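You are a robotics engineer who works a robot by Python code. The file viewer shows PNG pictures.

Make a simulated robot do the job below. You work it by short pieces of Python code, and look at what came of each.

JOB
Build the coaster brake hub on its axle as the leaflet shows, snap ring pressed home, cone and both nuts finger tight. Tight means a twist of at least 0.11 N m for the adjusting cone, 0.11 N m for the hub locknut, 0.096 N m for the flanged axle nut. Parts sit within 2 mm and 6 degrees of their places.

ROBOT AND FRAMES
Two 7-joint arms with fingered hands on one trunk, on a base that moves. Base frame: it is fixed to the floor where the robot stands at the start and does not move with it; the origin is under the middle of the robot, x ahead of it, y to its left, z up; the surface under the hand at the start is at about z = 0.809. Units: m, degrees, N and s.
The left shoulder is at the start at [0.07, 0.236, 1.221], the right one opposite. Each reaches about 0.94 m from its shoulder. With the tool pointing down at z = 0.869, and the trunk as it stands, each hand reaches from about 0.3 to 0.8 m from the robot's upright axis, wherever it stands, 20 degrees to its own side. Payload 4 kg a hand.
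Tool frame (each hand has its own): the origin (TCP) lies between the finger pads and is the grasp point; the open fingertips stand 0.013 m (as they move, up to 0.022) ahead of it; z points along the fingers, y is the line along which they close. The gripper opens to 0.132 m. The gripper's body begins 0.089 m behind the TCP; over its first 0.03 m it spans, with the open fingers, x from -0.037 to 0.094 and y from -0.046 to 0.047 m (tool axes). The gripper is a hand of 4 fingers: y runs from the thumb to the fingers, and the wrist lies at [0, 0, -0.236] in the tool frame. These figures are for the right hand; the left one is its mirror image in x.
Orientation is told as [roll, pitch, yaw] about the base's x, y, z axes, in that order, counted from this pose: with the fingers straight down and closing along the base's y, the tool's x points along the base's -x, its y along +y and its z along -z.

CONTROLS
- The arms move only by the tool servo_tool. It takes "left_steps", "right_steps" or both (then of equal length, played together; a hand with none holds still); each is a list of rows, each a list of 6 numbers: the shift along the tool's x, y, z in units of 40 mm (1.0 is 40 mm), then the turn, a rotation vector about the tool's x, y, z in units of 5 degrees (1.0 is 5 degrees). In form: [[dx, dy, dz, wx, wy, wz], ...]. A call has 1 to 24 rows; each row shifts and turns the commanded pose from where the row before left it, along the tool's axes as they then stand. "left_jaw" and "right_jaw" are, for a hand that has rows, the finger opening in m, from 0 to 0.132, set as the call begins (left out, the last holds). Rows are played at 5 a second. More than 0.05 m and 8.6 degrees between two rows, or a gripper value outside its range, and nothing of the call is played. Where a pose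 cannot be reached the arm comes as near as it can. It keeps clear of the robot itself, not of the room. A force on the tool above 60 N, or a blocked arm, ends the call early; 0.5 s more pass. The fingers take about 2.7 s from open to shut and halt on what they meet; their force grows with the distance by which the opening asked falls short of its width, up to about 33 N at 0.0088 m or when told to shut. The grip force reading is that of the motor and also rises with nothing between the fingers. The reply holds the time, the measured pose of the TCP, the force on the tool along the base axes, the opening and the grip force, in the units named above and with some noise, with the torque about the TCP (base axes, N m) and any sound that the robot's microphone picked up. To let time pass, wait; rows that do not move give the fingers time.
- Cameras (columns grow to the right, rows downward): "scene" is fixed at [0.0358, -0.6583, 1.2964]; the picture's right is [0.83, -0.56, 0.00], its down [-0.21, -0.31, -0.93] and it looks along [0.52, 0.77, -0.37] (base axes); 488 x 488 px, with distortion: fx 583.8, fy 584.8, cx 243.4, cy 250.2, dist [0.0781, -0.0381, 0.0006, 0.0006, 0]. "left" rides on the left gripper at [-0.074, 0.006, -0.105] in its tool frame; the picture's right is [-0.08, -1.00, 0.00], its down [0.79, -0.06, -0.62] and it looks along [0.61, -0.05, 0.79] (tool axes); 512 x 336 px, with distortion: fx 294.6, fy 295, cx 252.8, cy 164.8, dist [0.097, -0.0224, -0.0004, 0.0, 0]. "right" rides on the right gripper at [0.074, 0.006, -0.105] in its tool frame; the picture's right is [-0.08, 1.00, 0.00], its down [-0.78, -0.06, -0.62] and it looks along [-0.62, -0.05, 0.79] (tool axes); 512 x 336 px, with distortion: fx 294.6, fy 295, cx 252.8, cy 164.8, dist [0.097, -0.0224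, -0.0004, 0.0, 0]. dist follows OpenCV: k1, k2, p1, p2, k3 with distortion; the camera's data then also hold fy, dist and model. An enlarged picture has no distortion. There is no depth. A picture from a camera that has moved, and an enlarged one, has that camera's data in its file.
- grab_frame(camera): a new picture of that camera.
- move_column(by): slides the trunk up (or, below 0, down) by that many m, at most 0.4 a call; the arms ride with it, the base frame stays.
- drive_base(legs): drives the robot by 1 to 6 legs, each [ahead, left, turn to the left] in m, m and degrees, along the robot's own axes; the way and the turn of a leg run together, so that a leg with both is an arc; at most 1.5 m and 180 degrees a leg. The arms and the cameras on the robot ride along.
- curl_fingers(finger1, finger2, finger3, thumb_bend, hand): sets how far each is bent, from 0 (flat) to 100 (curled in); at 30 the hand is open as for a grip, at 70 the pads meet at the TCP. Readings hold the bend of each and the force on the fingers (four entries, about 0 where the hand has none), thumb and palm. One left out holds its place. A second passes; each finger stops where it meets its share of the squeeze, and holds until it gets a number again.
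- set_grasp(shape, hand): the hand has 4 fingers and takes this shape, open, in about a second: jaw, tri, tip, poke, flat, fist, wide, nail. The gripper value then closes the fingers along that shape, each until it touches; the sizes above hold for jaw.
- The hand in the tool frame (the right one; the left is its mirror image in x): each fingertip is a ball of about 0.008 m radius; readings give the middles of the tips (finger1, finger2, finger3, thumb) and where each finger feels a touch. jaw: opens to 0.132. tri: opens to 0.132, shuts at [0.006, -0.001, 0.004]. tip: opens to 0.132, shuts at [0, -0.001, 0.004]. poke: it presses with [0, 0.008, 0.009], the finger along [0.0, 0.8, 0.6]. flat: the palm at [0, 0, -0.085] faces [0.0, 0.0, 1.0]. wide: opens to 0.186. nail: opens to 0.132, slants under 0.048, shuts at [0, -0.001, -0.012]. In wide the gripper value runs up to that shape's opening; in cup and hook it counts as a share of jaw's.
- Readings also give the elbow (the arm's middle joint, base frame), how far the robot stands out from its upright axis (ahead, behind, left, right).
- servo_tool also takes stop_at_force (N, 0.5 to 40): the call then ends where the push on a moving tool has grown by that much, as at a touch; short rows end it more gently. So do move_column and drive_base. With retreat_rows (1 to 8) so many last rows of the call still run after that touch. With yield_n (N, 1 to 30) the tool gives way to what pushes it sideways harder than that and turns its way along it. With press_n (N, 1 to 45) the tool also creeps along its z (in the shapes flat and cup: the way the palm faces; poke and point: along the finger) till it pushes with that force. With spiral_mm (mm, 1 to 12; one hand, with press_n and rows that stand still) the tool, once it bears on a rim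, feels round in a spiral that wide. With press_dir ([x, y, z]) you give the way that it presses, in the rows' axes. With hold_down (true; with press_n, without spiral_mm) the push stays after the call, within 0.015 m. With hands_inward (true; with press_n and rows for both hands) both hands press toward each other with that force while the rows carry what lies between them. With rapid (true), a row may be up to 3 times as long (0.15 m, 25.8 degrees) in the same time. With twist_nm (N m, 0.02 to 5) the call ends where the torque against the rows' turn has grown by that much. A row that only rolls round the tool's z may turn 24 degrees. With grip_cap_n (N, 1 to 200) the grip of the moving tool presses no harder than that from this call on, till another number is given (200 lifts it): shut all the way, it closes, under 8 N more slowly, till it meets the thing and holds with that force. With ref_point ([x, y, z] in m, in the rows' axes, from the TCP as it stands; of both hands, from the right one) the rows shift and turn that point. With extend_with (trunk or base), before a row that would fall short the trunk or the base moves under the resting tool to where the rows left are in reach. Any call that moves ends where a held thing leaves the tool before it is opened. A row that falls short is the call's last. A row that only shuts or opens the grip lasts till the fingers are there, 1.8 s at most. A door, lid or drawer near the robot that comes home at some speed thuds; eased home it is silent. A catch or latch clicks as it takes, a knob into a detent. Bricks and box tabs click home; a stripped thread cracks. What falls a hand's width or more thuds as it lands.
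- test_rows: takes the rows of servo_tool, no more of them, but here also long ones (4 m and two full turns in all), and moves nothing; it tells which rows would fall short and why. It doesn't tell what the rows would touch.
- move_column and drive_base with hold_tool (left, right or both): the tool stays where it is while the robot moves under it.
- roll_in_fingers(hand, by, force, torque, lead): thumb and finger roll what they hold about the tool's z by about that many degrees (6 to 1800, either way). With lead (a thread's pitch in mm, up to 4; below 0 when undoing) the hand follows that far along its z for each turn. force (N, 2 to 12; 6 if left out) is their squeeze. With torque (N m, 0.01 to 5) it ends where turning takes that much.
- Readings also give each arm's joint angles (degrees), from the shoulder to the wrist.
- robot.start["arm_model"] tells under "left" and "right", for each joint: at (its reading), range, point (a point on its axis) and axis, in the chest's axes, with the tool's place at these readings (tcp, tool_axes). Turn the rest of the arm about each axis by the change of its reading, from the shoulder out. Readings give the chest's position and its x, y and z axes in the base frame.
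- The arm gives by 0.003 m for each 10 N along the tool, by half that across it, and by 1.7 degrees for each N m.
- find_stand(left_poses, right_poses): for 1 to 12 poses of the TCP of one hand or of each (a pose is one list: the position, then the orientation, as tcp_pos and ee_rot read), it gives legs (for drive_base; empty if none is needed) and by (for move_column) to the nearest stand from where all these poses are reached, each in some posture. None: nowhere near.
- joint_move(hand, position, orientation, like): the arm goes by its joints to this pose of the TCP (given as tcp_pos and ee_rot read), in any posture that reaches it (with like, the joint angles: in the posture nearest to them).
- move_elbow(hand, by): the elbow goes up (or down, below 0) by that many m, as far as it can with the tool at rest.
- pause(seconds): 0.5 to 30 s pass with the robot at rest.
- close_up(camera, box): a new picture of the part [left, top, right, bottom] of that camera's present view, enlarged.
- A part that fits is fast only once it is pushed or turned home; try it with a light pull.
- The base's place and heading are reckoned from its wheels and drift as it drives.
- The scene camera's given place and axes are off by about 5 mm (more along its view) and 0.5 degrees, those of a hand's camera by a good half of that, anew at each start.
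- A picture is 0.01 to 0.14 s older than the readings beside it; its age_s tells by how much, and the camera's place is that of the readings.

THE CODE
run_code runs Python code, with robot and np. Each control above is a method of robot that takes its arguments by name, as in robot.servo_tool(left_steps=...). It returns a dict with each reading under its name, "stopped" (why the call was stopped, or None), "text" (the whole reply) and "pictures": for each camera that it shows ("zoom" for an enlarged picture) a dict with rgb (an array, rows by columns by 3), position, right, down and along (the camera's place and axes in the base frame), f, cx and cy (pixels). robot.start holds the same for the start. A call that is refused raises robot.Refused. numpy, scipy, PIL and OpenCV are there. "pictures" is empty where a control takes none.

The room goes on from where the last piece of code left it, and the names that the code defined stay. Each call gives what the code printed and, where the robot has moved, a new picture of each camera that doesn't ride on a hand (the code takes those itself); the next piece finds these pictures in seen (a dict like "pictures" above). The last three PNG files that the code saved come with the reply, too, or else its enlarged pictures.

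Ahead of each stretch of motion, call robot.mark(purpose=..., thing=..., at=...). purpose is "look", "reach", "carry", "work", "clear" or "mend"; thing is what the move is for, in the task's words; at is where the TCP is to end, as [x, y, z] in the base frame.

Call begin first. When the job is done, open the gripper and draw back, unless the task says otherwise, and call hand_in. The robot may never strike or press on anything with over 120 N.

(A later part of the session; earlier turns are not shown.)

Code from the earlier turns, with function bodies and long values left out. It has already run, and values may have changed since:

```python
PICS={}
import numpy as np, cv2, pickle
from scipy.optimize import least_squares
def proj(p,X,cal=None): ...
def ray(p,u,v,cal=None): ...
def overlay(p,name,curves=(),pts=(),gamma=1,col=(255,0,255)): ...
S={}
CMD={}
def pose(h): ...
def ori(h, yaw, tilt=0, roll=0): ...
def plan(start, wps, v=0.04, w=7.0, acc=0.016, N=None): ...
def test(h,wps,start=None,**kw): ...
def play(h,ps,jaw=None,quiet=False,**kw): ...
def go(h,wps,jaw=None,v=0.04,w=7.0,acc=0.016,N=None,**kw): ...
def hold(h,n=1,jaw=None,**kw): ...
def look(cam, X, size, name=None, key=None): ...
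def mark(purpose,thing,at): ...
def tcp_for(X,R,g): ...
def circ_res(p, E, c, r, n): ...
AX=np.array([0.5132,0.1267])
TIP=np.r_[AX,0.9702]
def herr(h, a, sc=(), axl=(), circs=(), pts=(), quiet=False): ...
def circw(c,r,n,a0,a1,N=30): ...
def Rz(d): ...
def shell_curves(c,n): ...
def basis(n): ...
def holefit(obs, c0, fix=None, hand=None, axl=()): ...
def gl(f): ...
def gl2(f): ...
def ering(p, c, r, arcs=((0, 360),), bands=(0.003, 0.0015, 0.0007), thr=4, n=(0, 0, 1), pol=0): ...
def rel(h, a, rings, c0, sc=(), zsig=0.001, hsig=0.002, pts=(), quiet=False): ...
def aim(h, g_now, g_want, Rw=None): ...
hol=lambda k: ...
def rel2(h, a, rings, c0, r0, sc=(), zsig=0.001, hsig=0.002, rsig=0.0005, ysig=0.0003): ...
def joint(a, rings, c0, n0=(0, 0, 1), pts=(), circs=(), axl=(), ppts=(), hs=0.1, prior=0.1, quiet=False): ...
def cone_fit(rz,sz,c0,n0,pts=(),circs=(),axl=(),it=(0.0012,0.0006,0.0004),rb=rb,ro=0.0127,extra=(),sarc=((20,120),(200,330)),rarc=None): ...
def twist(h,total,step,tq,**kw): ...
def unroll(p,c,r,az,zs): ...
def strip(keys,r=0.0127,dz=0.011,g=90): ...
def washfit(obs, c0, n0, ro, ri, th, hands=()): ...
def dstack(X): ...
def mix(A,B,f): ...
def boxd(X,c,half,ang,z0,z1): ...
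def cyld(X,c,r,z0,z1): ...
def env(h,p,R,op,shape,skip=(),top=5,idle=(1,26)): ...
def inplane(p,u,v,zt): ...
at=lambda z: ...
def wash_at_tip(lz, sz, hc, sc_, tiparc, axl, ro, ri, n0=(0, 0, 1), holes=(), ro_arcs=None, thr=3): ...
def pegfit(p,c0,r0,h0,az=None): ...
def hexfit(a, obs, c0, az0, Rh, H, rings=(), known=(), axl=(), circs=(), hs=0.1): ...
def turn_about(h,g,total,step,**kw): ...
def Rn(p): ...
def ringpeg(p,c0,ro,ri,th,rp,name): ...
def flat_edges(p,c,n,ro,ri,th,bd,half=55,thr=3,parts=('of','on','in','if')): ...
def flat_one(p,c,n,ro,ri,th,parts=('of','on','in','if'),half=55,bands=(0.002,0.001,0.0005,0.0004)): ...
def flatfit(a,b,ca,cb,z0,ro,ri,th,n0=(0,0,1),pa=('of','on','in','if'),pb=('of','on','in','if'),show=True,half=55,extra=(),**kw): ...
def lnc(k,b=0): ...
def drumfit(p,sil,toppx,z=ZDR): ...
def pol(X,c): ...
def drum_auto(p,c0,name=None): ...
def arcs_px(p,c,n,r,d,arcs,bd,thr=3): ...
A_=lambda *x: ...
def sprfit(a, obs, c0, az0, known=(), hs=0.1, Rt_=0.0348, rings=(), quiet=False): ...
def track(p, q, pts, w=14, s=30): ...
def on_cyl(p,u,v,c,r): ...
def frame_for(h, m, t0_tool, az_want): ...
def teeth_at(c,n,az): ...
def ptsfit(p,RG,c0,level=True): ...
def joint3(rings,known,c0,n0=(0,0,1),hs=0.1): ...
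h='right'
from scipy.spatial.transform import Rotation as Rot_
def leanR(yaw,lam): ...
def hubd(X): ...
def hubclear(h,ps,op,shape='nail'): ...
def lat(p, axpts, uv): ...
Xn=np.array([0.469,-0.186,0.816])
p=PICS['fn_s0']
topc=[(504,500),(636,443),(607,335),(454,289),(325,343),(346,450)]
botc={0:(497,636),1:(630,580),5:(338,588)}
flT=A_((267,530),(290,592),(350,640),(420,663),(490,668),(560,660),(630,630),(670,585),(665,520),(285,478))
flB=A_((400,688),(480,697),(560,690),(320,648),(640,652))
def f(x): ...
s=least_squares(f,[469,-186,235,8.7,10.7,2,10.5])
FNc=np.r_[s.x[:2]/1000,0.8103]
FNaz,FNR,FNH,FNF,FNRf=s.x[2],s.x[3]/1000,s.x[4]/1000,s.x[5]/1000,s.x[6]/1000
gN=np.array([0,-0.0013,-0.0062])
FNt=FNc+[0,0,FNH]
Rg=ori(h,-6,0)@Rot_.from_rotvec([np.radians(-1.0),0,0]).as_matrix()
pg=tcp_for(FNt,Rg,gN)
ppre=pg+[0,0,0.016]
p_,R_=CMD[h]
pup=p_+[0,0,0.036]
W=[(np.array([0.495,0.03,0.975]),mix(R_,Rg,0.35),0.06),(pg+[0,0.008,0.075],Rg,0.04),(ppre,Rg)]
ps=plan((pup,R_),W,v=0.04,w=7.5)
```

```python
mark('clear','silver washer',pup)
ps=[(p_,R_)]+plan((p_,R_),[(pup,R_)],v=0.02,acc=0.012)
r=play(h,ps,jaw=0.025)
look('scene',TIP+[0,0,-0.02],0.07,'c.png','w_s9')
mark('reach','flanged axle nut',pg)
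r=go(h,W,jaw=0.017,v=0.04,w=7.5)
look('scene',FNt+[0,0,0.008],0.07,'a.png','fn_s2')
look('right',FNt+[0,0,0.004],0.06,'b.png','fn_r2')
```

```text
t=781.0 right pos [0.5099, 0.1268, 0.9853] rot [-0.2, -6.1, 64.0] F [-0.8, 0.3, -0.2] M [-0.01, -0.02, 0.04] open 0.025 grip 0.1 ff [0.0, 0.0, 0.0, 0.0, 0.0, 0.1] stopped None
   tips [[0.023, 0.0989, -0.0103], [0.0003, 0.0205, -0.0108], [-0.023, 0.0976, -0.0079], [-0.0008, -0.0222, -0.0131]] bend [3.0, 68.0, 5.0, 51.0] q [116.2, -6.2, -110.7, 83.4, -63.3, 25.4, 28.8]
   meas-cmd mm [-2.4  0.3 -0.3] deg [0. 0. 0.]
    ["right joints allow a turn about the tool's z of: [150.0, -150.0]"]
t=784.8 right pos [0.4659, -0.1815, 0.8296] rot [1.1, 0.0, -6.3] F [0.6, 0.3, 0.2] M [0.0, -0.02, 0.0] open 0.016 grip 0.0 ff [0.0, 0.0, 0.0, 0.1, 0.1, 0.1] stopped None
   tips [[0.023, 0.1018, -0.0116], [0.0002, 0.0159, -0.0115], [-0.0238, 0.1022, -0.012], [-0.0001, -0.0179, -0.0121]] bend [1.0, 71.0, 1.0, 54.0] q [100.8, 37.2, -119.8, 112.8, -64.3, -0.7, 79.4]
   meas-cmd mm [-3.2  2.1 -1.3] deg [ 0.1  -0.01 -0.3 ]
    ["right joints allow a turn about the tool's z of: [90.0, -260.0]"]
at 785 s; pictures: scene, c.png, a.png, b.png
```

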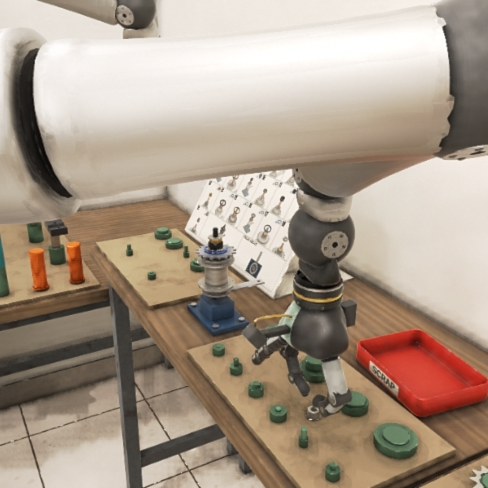

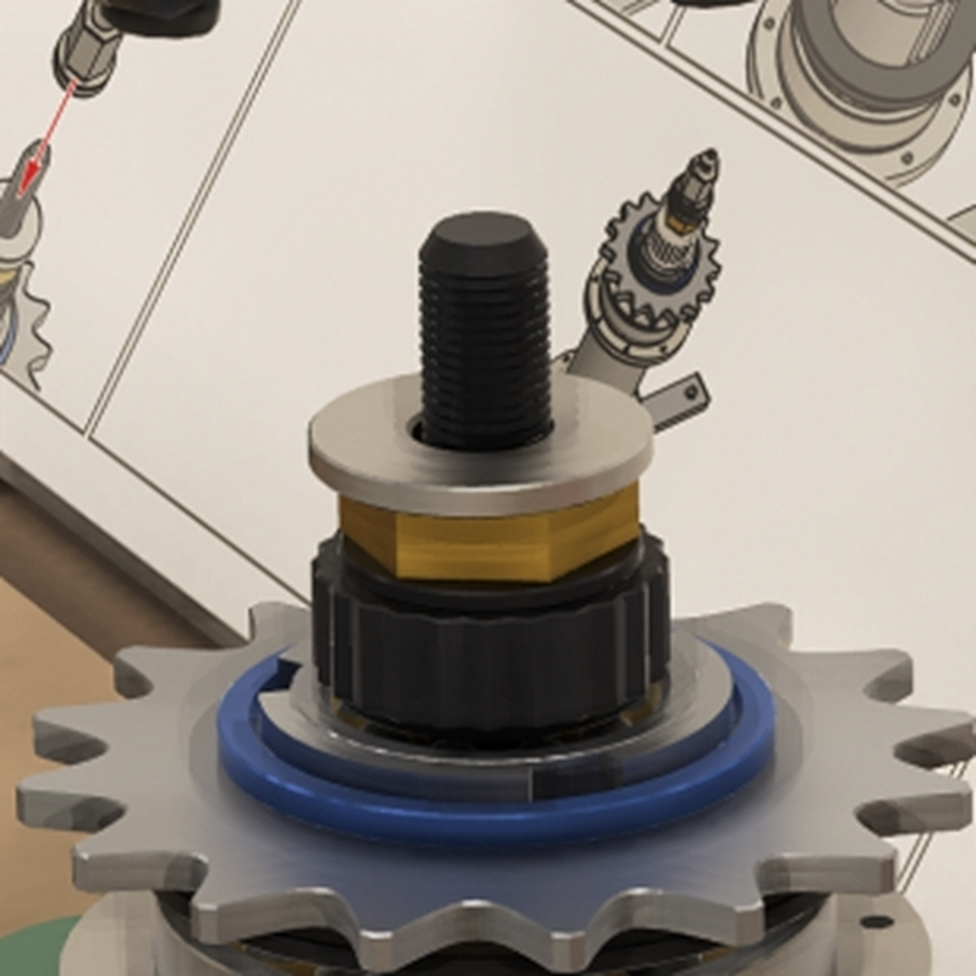

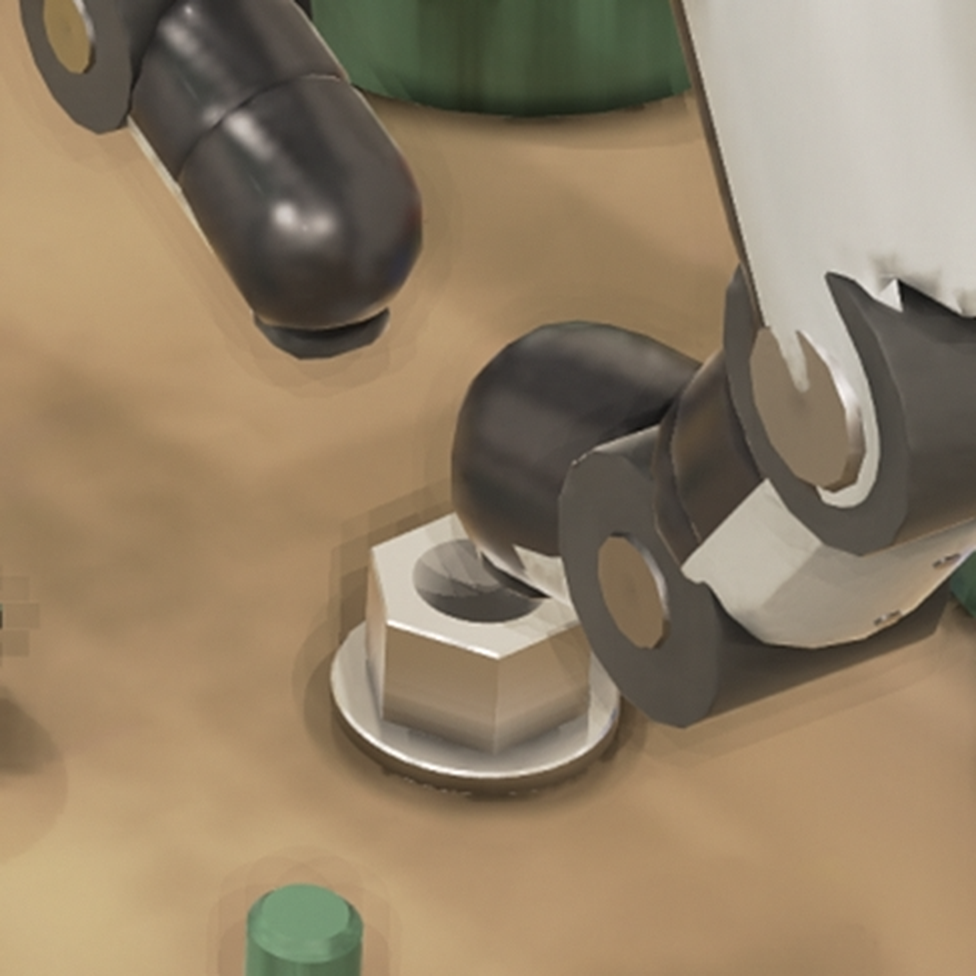

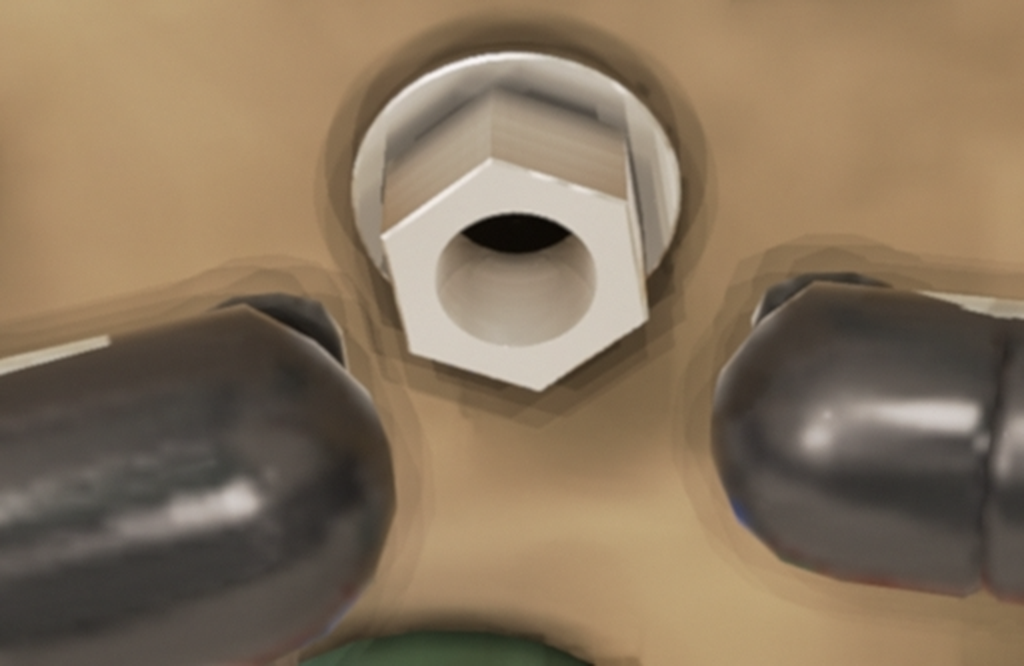

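```python
a=PICS['fn_r2']; b=PICS['fn_s2']
def fnc(k,top=True):
    t=np.radians(FNaz+60*k); return FNc+np.array([FNR*np.cos(t),FNR*np.sin(t),FNH if top else FNF])
pts=[(fnc(5),492,159),(fnc(4),625,199),(fnc(3),648,318),(fnc(2),541,391),(fnc(1),410,350),(fnc(0),383,239),(fnc(5,False),494,92)]
q,Rt=a['tcp']
for sc in ([],[(b,(0,0.0159,-0.0115),311,219)],[(b,(0,0.0159,-0.0115),311,219),(b,(0,-0.0179,-0.0121),576,446)]):
    e=herr(h,a,sc=sc,pts=pts); print('nut top in tool',(Rt.T@(FNt-q-e)*1000).round(1))
for uv in ((343,360),(753,318),(325,305),(765,292)): print('nail',(inplane(a,*uv,-0.004)*1000).round(1))
```

```text
hand err [ 0.4 -0.5  0.9] res [] 0.47
nut top in tool [-3.  -2.9  9.3]
hand err [ 0.3 -0.4  0.9] res [ 0.32 -0.23] 0.4
nut top in tool [-3.1 -2.9  9.3]
hand err [-0.1 -0.4  1.5] res [ 0.02 -0.69 -0.    1.18] 1.18
nut top in tool [-3.4 -3.  10. ]
nail [  1.5 -11.9  -4. ]
nail [ 2.6 10.7 -4. ]
nail [  5.2 -12.3  -4. ]
nail [ 4.3 11.3 -4. ]
at 785 s; pictures: none, as the robot has not moved
```

```python
p_,R_=CMD[h]
pt=aim(h,[-0.0030,-0.0028,0.0093],[0,-0.0007,-0.0059])
pm=np.r_[pt[:2],p_[2]-0.007]
r=go(h,[(pm,R_,0.004),(pt,R_)],v=0.006,acc=0.004,stop_at_force=3)
look('scene',FNt+[0,0,0.002],0.06,'a.png','fn_s3')
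look('right',FNt,0.05,'b.png','fn_r3')
```

```text
t=786.0 right pos [0.47, -0.184, 0.8127] rot [1.1, 0.0, -6.3] F [-0.1, -1.0, -0.2] M [0.03, 0.03, -0.02] open 0.016 grip 0.1 ff [0.1, 0.0, 0.0, 0.1, 0.0, 0.0] stopped None
   tips [[0.023, 0.1018, -0.0116], [0.0002, 0.0159, -0.0115], [-0.0238, 0.1022, -0.012], [-0.0001, -0.0179, -0.0121]] bend [1.0, 71.0, 1.0, 54.0] q [98.8, 36.8, -120.4, 110.8, -63.1, -1.9, 77.8]
   meas-cmd mm [-1.9  1.7 -3. ] deg [ 0.1  -0.01 -0.3 ]
    ["right joints allow a turn about the tool's z of: [100.0, -250.0]"]
at 786 s; pictures: scene, a.png, b.png
```

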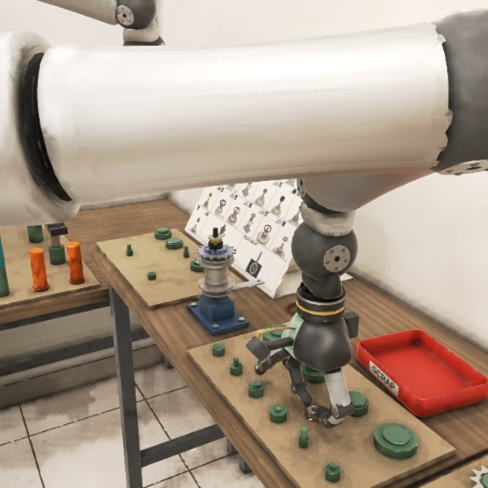

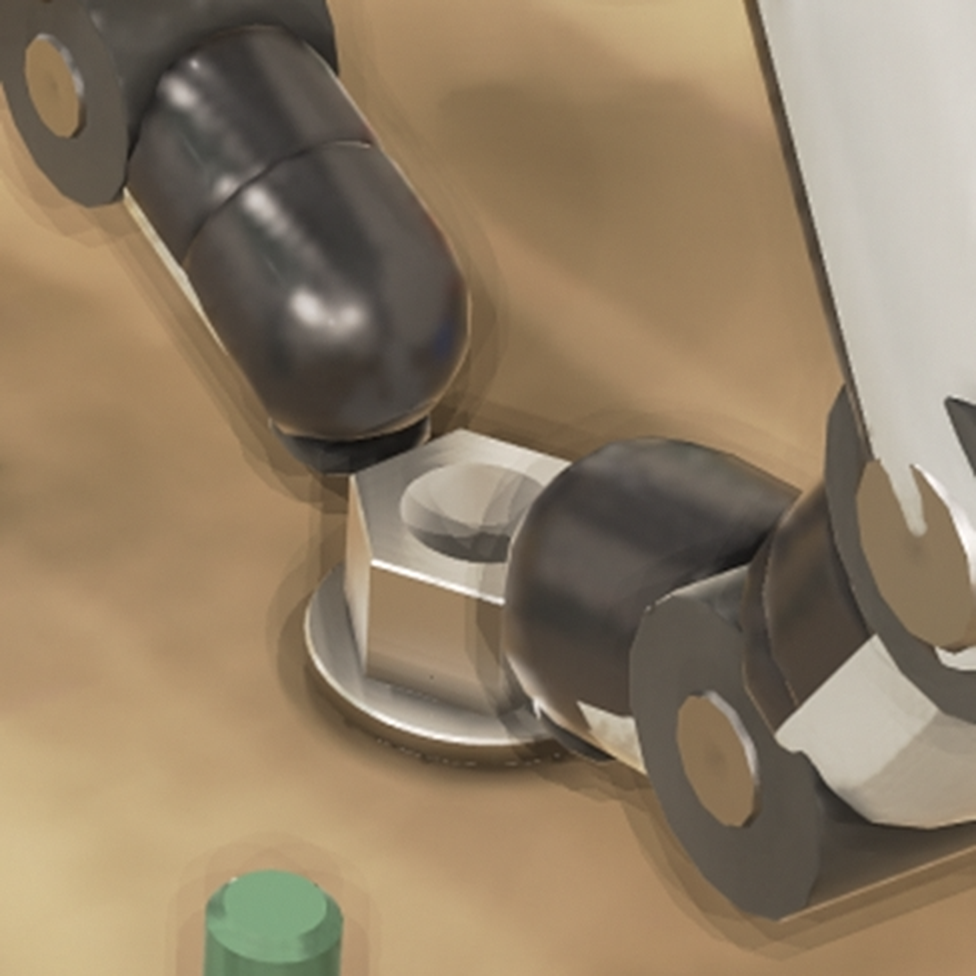

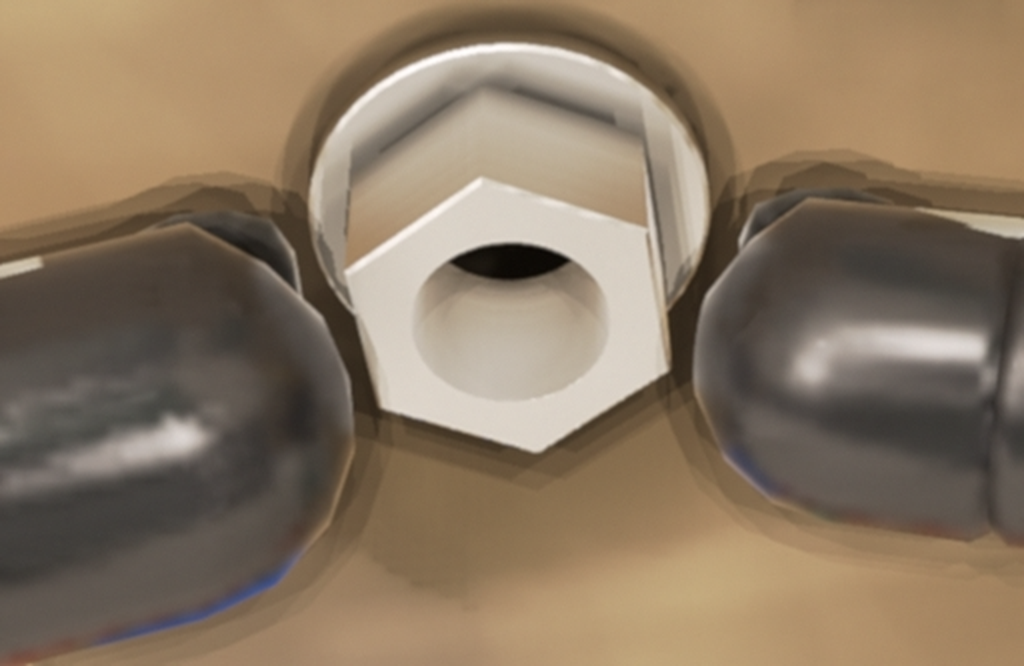

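```python
a=PICS['fn_r3']; b=PICS['fn_s3']
pts=[(fnc(5),482,177),(fnc(4),645,228),(fnc(3),669,369),(fnc(2),538,453),(fnc(1),382,407),(fnc(0),345,272),(fnc(5,False),483,88)]
q,Rt=a['tcp']
for sc in ([],[(b,(0,0.0159,-0.0115),340,309)],[(b,(0,0.0159,-0.0115),340,309),(b,(0,-0.0179,-0.0121),651,583)]):
    e=herr(h,a,sc=sc,pts=pts); print('nut top in tool',(Rt.T@(FNt-q-e)*1000).round(1))
print(inplane(a,511,321,-0.0058)*1000)
w=PICS['w_r3']; print('washer in the notch was',inplane(w,507,337,-0.0058)*1000)
```

```text
hand err [ 0.1 -0.   0.7] res [] 0.35
nut top in tool [ 1.1 -0.9 -7.7]
hand err [-0.1  0.   0.9] res [ 0.22 -0.2 ] 0.28
nut top in tool [ 0.9 -1.  -7.6]
hand err [-0.3  0.1  1.3] res [ 0.01 -0.5  -0.01  1.29] 1.29
nut top in tool [ 0.6 -1.  -7.2]
[-0.3724 -1.0602 -5.8   ]
washer in the notch was [-0.8833 -1.557  -5.8   ]
at 786 s; pictures: none, as the robot has not moved
```

```python
p_,R_=CMD[h]
pt=p_+pose(h)[1]@np.array([0.0004,-0.0002,-0.0008])
r=play(h,[(pt,R_)]*3,jaw=0.0,grip_cap_n=5)
for i in range(3):
    ff=S['right_finger forces']
    if ff[4]>=3 and sum(ff[:3])>=3: break
    r=hold(h,3)
print(r.get('right_touch'))
look('scene',FNt+[0,0,0.002],0.06,'a.png','fn_s4')
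look('right',FNt,0.05,'b.png','fn_r4')
```

```text
t=787.5 right pos [0.4696, -0.1842, 0.8148] rot [1.1, 0.0, -6.3] F [0.1, -1.3, 1.2] M [0.0, -0.01, -0.01] open 0.0088 grip 5.0 ff [0.1, 4.6, 0.1, 0.0, 5.1, 0.0] stopped None
   tips [[0.023, 0.0898, -0.0026], [-0.0002, 0.0121, -0.0103], [-0.0233, 0.0912, -0.0028], [-0.0001, -0.0155, -0.012]] bend [14.0, 73.0, 13.0, 57.0] q [99.0, 36.9, -120.3, 110.9, -63.2, -1.7, 77.8]
   meas-cmd mm [-1.8  1.7 -1.7] deg [ 0.1  -0.01 -0.3 ]
    ["right joints allow a turn about the tool's z of: [100.0, -250.0]"]
[None, [0.0004, 0.0062, -0.0044], None, [0.0007, -0.009, -0.0033]]
at 788 s; pictures: scene, a.png, b.png
```

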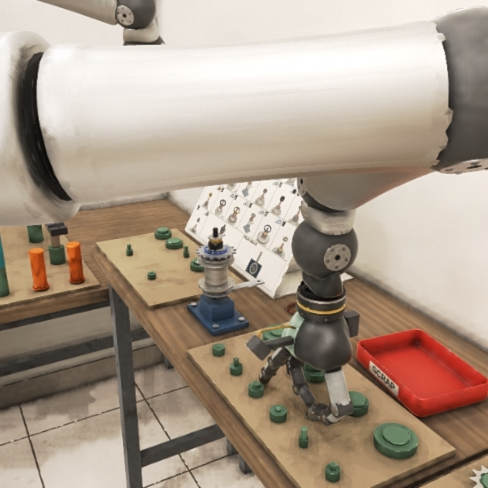

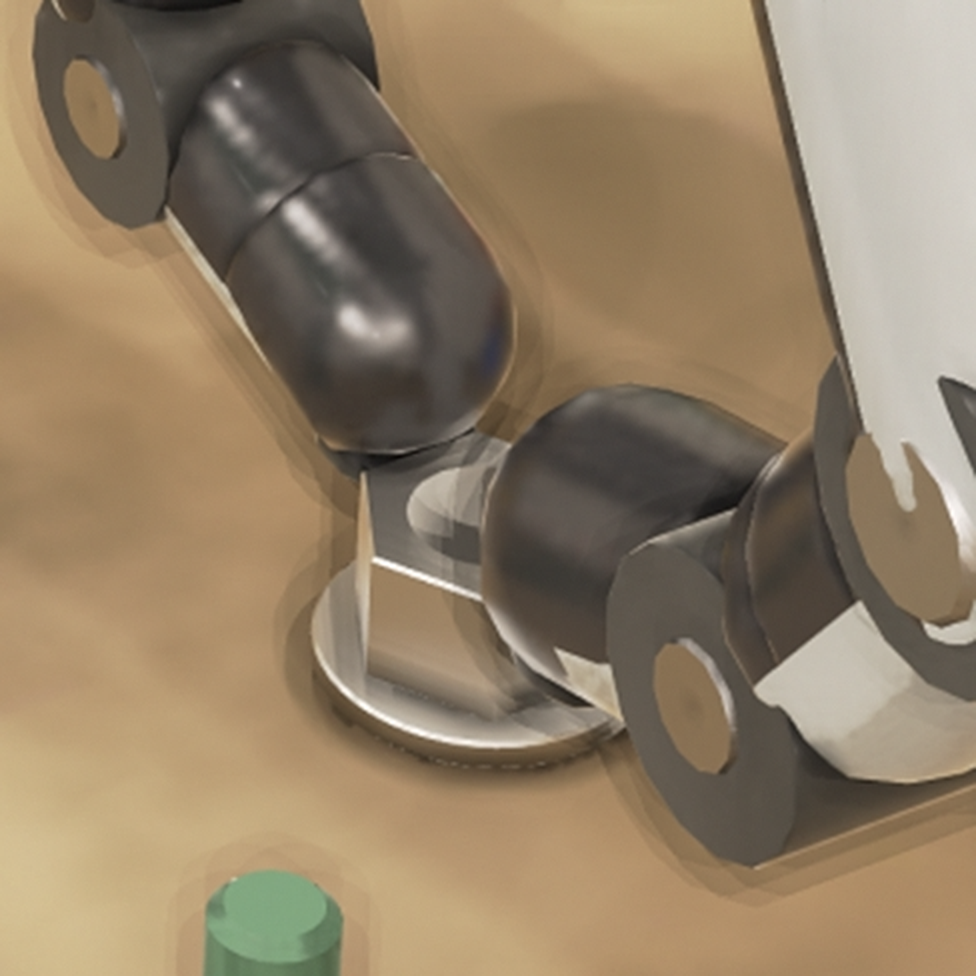

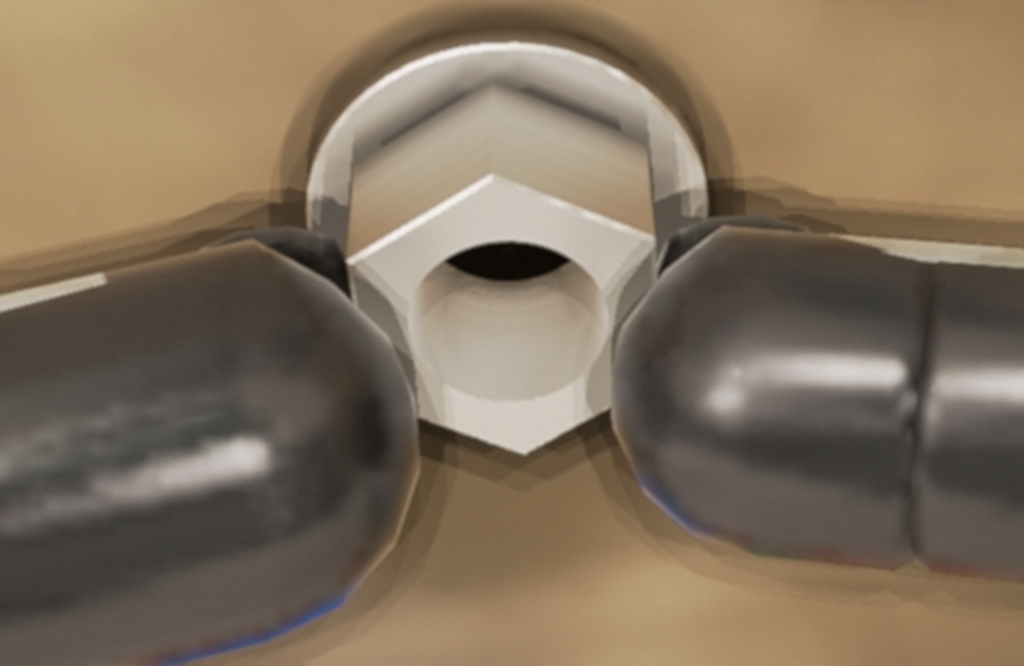

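```python
gN=np.array([-0.0003,-0.0012,-0.0058])
p_,R_=CMD[h]
RT_=Rot_.from_rotvec([0,0,np.radians(67)]).as_matrix()@R_
pT=tcp_for(TIP+[0.0008,-0.0006,FNH+0.006],RT_,gN)
W=[(p_+[0,0,0.06],mix(R_,RT_,0.05),0.04),(np.array([0.49,-0.03,0.985]),mix(R_,RT_,0.6),0.07),(pT+[0,0,0.02],RT_,0.02),(pT,RT_)]
ps=plan(CMD[h],W,v=0.034,w=7.0,acc=0.009)
print(len(ps),hubclear(h,ps,0.009)); print([q[0].round(3).tolist() for q in ps])
print(min(env(h,q[0],q[1],0.009,'nail',skip=('sw','fnut','rboard'),top=1,idle=(14,))[0] for q in ps[1:]))
assert 'every row is in reach' in test(h,[(w[0],w[1]) for w in W])['text']
mark('carry','flanged axle nut',tcp_for(TIP,RT_,gN))
r=go(h,W,v=0.034,w=7.0,acc=0.009)
look('scene',TIP+[0,0,0.006],0.06,'a.png','fn_s5')
look('right',TIP+[0,0,0.008],0.055,'b.png','fn_r5')
look('left',TIP+[0,0,0.004],0.06,'c.png','fn_l5')
```

```text
16 [(235, 169), (236, 168), (235, 164), (223, 144), (204, 117), (188, 94), (175, 78), (164, 70), (147, 60), (130, 54), (115, 46), (103, 48), (98, 37), (97, 32), (85, 20), (79, 15)]
[[0.471, -0.186, 0.825], [0.471, -0.186, 0.841], [0.472, -0.182, 0.865], [0.474, -0.164, 0.891], [0.477, -0.137, 0.91], [0.48, -0.11, 0.929], [0.484, -0.084, 0.948], [0.487, -0.056, 0.964], [0.491, -0.026, 0.977], [0.495, 0.006, 0.987], [0.5, 0.038, 0.992], [0.505, 0.07, 0.995], [0.509, 0.099, 0.998], [0.512, 0.12, 0.999], [0.513, 0.126, 0.987], [0.513, 0.126, 0.981]]
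(13.0, 'shellpeg', 'idle14')
every row is in reach
right fingertips at the last pose, as now bent (base frame): [[0.422, 0.15, 0.984], [0.501, 0.132, 0.991], [0.443, 0.191, 0.985], [0.525, 0.119, 0.992]]
t=791.8 right pos [0.5113, 0.1271, 0.9805] rot [1.1, -0.2, 61.0] F [0.2, 0.1, -0.1] M [0.01, -0.01, -0.02] open 0.0083 grip 4.8 ff [0.0, 4.4, 0.1, 0.0, 4.4, 0.0] stopped None
   tips [[0.0225, 0.082, 0.0028], [-0.0002, 0.0121, -0.0103], [-0.0234, 0.0827, 0.001], [-0.0001, -0.0155, -0.012]] bend [22.0, 73.0, 21.0, 57.0] q [116.1, -12.2, -113.6, 74.3, -67.4, 32.9, 26.9]
   meas-cmd mm [-1.4  0.6 -0.7] deg [ 0.22 -0.01  0.  ]
    ["right joints allow a turn about the tool's z of: [150.0, -110.0]"]
at 792 s; pictures: scene, a.png, b.png, c.png
```

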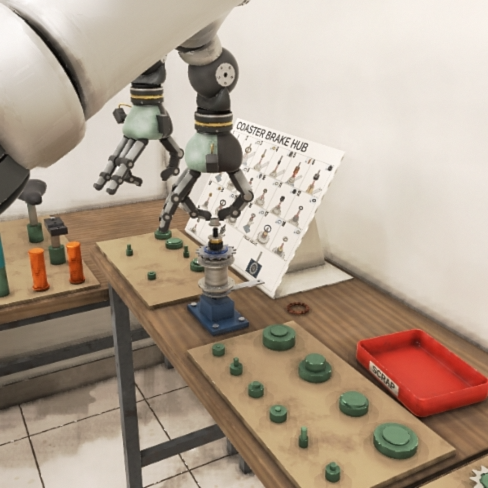

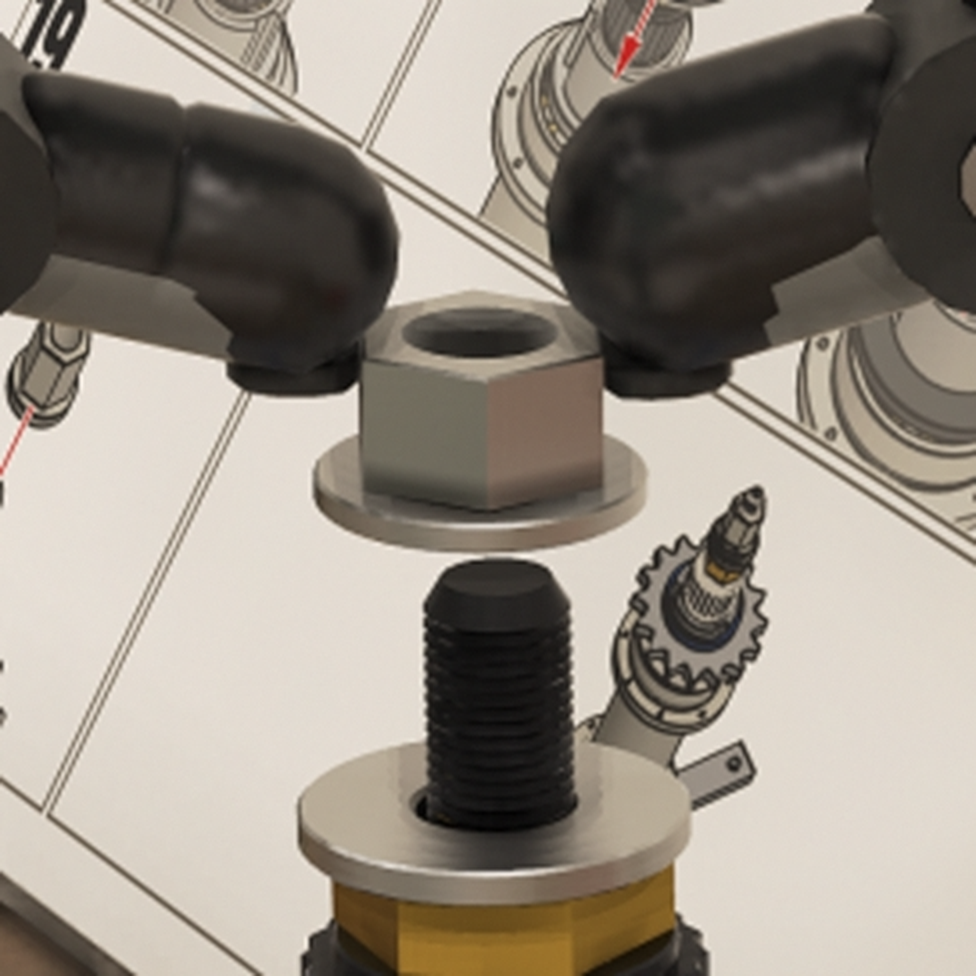

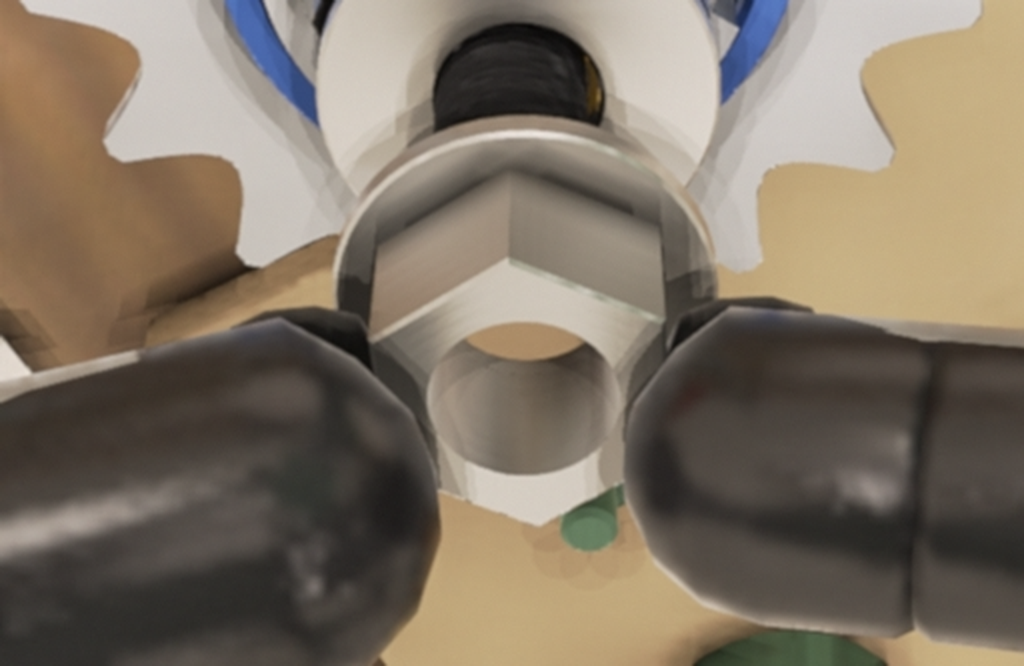

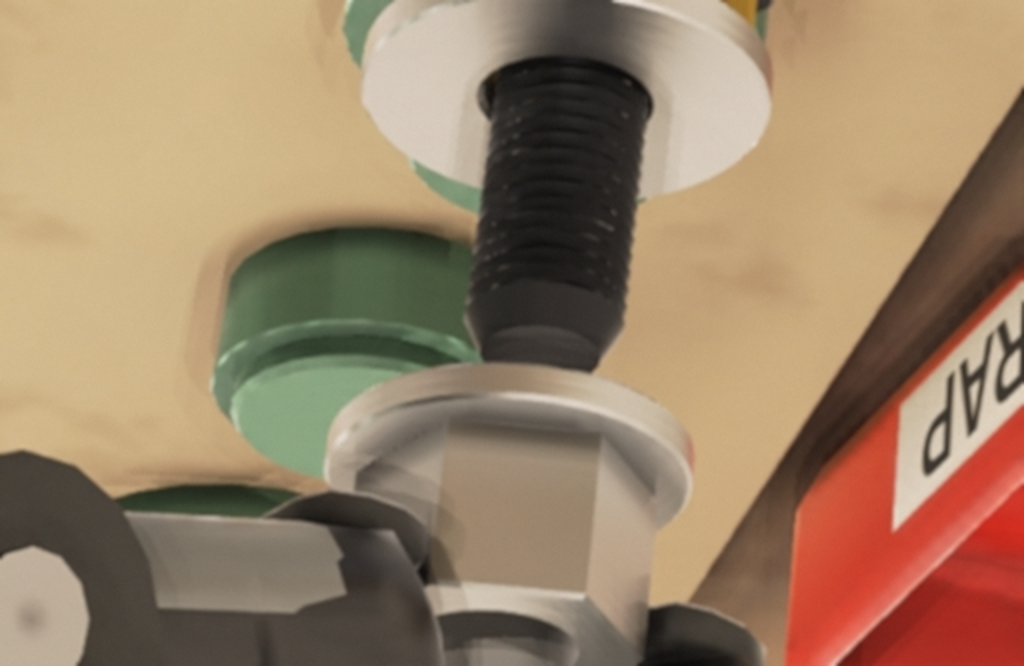

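```python
def nutfit(obs,flg,axl,circs,wash,c0,az0,hp):
    # obs=(pic,k,top?,u,v); flg=(pic,px) flange top rim; axl=(pic,u,v) axle middle line; circs=(pic,px,c,r); wash=(pic,px) washer top rim
    def un(x): return np.array(c0)+x[:3]/1000, Rot_.from_rotvec(np.radians([x[3],x[4],0])).as_matrix(), az0+x[5]
    def f(x):
        for i,p in enumerate(hp): p['dp']=np.r_[0,0,0,x[9+3*i:12+3*i]/1000]
        c,Q,az=un(x); r=[]
        for p,k,tp,u,v in obs:
            t=np.radians(az+60*k); X=c+Q@np.array([FNR*np.cos(t),FNR*np.sin(t),0 if tp else -(FNH-FNF)])
            r.append((proj(p,X)-[u,v])*np.linalg.norm(X-p['position'])/(p['f']*p['scale'])*1000*0.7)
        for p,E in flg: r.append(circ_res(p,np.array(E,float),c-Q[:,2]*(FNH-FNF),FNRf,Q[:,2])*1000)
        for p,E,cc,rr in circs: r.append(circ_res(p,np.array(E,float),cc,rr,(0,0,1))*1000)
        for p,E in wash: r.append(circ_res(p,np.array(E,float),np.r_[AX+x[6:8]/1000,0.955+x[8]/1000],0.0125,(0,0,1))*1000*0.7)
        for p,u,v in axl:
            o,d=ray(p,u,v); m=np.array([-d[1],d[0]])/np.linalg.norm(d[:2]); r.append([1500*m@(AX-o[:2])])
        r+=[x[9:]*0.05,x[6:9]*0.1]; return np.concatenate(r)
    s=least_squares(f,np.zeros(9+3*len(hp)),loss='soft_l1',f_scale=0.2); f(s.x); c,Q,az=un(s.x); n=Q[:,2]
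    bot=c-n*FNH
    print('top-TIP',((c-TIP)*1000).round(2),'bottom-TIP',((bot-TIP)*1000).round(2),'tilt %.1f az %.0f'%(np.degrees(np.arccos(n[2])),np.degrees(np.arctan2(n[1],n[0]))),'hex az %.1f'%az,'washer',s.x[6:9].round(2),'hands',s.x[9:].round(1),'max',np.abs(s.fun).max().round(2))
    for i,p in enumerate(hp):
        if p['cam']=='right': q,Rt=p['tcp']; g=Rt.T@(c-q-s.x[9+3*i:12+3*i]/1000); print('in tool',(g*1000).round(1),(Rt.T@n).round(3))
    return c,n,az,bot
sS,sR,sL=PICS['fn_s5'],PICS['fn_r5'],PICS['fn_l5']
obs=[(sS,0,1,488,380),(sS,1,1,601,359),(sS,5,1,361,362),(sS,3,1,472,289),(sS,0,0,490,510),(sS,1,0,603,490),(sS,5,0,363,493),
     (sR,0,1,510,259),(sR,5,1,664,321),(sR,1,1,370,342),(sR,3,1,540,524),(sR,0,0,510,173),
     (sL,4,1,437,585),(sL,3,1,583,597),(sL,4,0,446,425),(sL,3,0,603,436)]
flg=[(sS,[(314,475),(648,470),(400,517),(480,523),(570,513)]),(sR,[(335,275),(350,218),(420,149),(520,131),(620,152),(690,217),(717,280)]),(sL,[(326,470),(692,485),(420,399),(520,393),(620,416)])]
axl=[(sR,513,100),(sL,567,120),(sL,549,290)]
circs=[(sL,[(483,352),(500,332),(540,326),(580,335),(603,357)],TIP,0.0035)]
wash=[(sS,[(297,808),(692,803),(400,865),(500,872),(600,860)]),(sR,[(316,90),(721,70),(330,160),(708,150)]),(sL,[(361,85),(771,105),(420,165),(700,180)])]
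cN,nN,azN,botN=nutfit(obs,flg,axl,circs,wash,TIP+[0,0,0.016],241,[sR,sL])
```

```text
top-TIP [-0.7   0.07 16.31] bottom-TIP [-0.86  0.06  5.49] tilt 0.8 az 4 hex az 241.5 washer [-0.37  0.39  0.08] hands [ 0.6  0.9  0.4 -0.8  1.   0.4] max 0.39
in tool [ 0.8 -1.1 -5.6] [-0.011  0.007 -1.   ]
at 792 s; pictures: none, as the robot has not moved
```

```python
p_,R_=CMD[h]
r=go(h,[(p_+np.array([0.0009,0.0,-0.0045]),R_)],v=0.003,acc=0.003)
look('scene',TIP+[0,0,0.003],0.06,'a.png','fn_s6')
look('right',TIP+[0,0,0.003],0.055,'b.png','fn_r6')
look('left',TIP+[0,0,0.002],0.06,'c.png','fn_l6')
```

```text
t=792.5 right pos [0.5127, 0.127, 0.9765] rot [1.0, -0.2, 61.0] F [-0.5, 0.3, 0.6] M [0.02, -0.02, -0.01] open 0.0083 grip 5.1 ff [0.0, 4.4, 0.1, 0.0, 4.5, 0.1] stopped None
   tips [[0.0225, 0.082, 0.0028], [-0.0002, 0.0121, -0.0103], [-0.0234, 0.0827, 0.001], [-0.0001, -0.0155, -0.012]] bend [22.0, 73.0, 21.0, 57.0] q [115.6, -12.1, -113.8, 74.5, -67.1, 32.3, 27.0]
   meas-cmd mm [-0.9  0.5 -0.2] deg [ 0.17 -0.1  -0.  ]
    ["right joints allow a turn about the tool's z of: [150.0, -110.0]"]
at 793 s; pictures: scene, a.png, b.png, c.png
```

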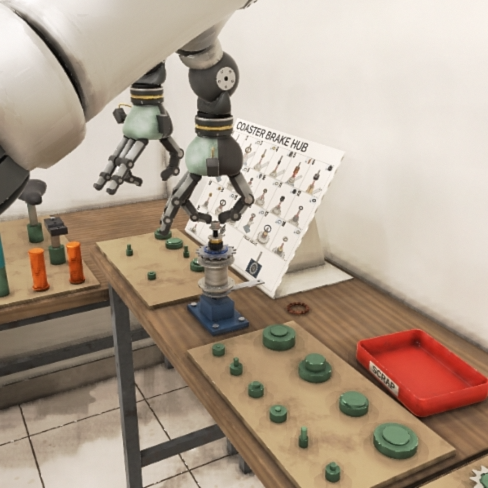

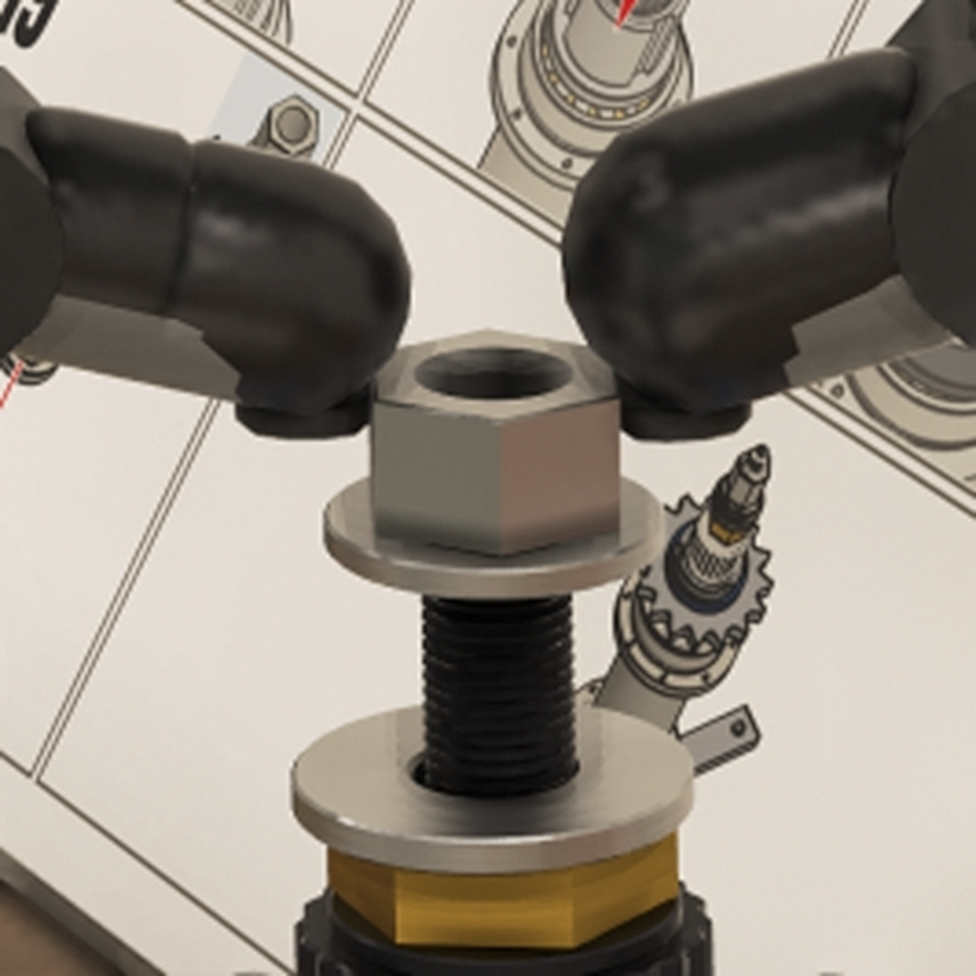

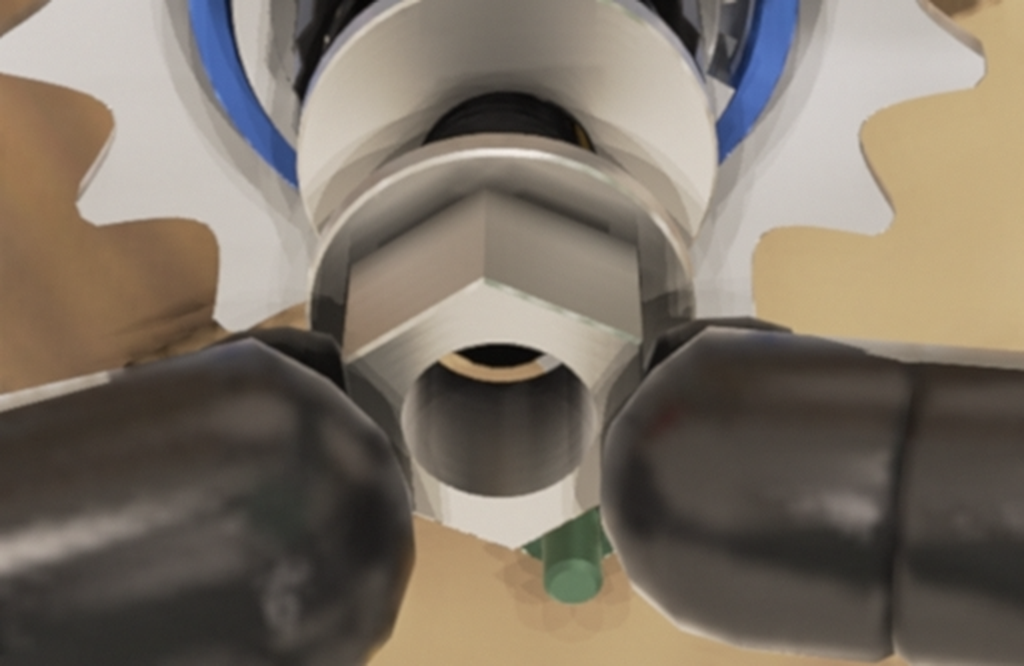

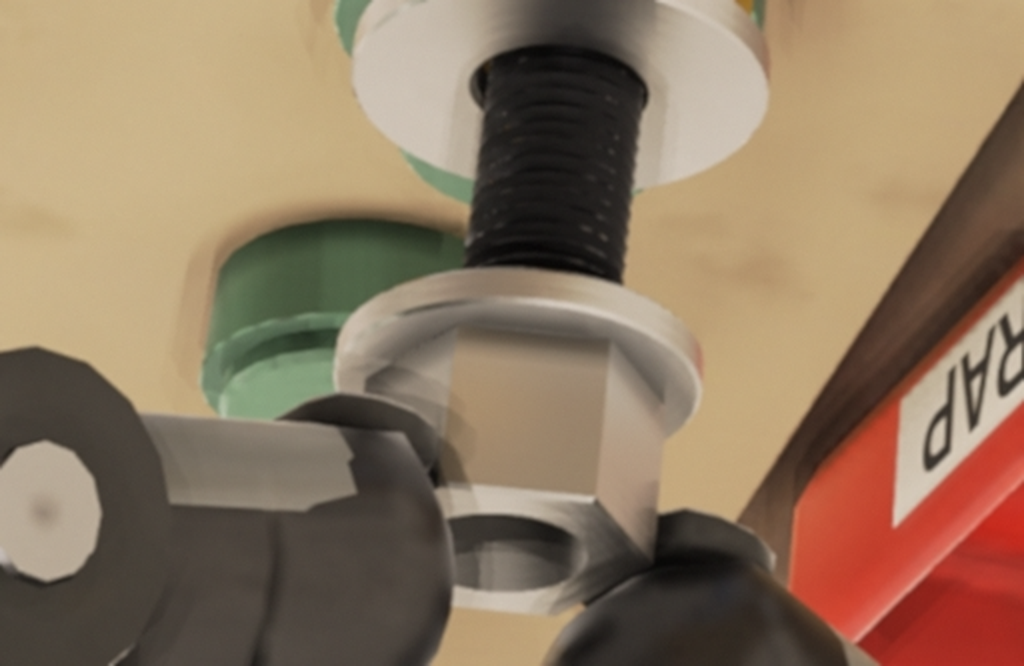

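```python
sS,sR,sL=PICS['fn_s6'],PICS['fn_r6'],PICS['fn_l6']
obs=[(sS,0,1,500,420),(sS,1,1,617,400),(sS,5,1,372,403),(sS,3,1,486,329),(sS,0,0,502,553),(sS,1,0,619,533),(sS,5,0,373,536),
     (sR,0,1,485,278),(sR,5,1,641,342),(sR,1,1,344,362),(sR,3,1,515,549),(sR,0,0,486,191),
     (sL,4,1,445,487),(sL,3,1,595,500),(sL,2,1,655,563),(sL,4,0,455,328),(sL,3,0,611,341)]
flg=[(sS,[(324,515),(664,511),(410,560),(495,567),(585,556)]),(sR,[(309,293),(325,235),(395,167),(495,149),(595,169),(665,234),(693,298)]),(sL,[(334,372),(701,390),(428,303),(528,297),(628,320)])]
axl=[(sL,564.5,110),(sL,546.5,260)]
circs=[(sR,[(460,355),(480,364),(502,367),(525,364),(543,355)],TIP,0.0035)]
wash=[(sS,[(292,772),(692,768),(400,831),(500,838),(600,826)]),(sR,[(298,160),(717,145),(305,215),(710,210)]),(sL,[(352,72),(767,92),(412,150),(697,166)])]
cN,nN,azN,botN=nutfit(obs,flg,axl,circs,wash,TIP+[0,0,0.012],241,[sR,sL])
cv=[circw(cN-nN*(FNH-FNF),FNRf,nN,0,360,60),circw(botN,0.0048,nN,0,360,40),circw(TIP,0.0035,(0,0,1),0,360,24),circw(TIP-[0,0,0.008],0.0047,(0,0,1),0,360,30)]
overlay(sL,'a.png',cv); overlay(sR,'b.png',cv); overlay(sS,'c.png',cv)
```

```text
top-TIP [-0.54 -1.11 11.22] bottom-TIP [-0.73 -1.06  0.4 ] tilt 1.0 az -14 hex az 241.0 washer [-0.52  0.33  0.3 ] hands [-0.7 -0.  -0.8 -0.9 -0.3  0.4] max 0.39
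in tool [ 0.9 -1.2 -5.8] [-0.008 -0.    -1.   ]
at 793 s; pictures: a.png, b.png, c.png
```

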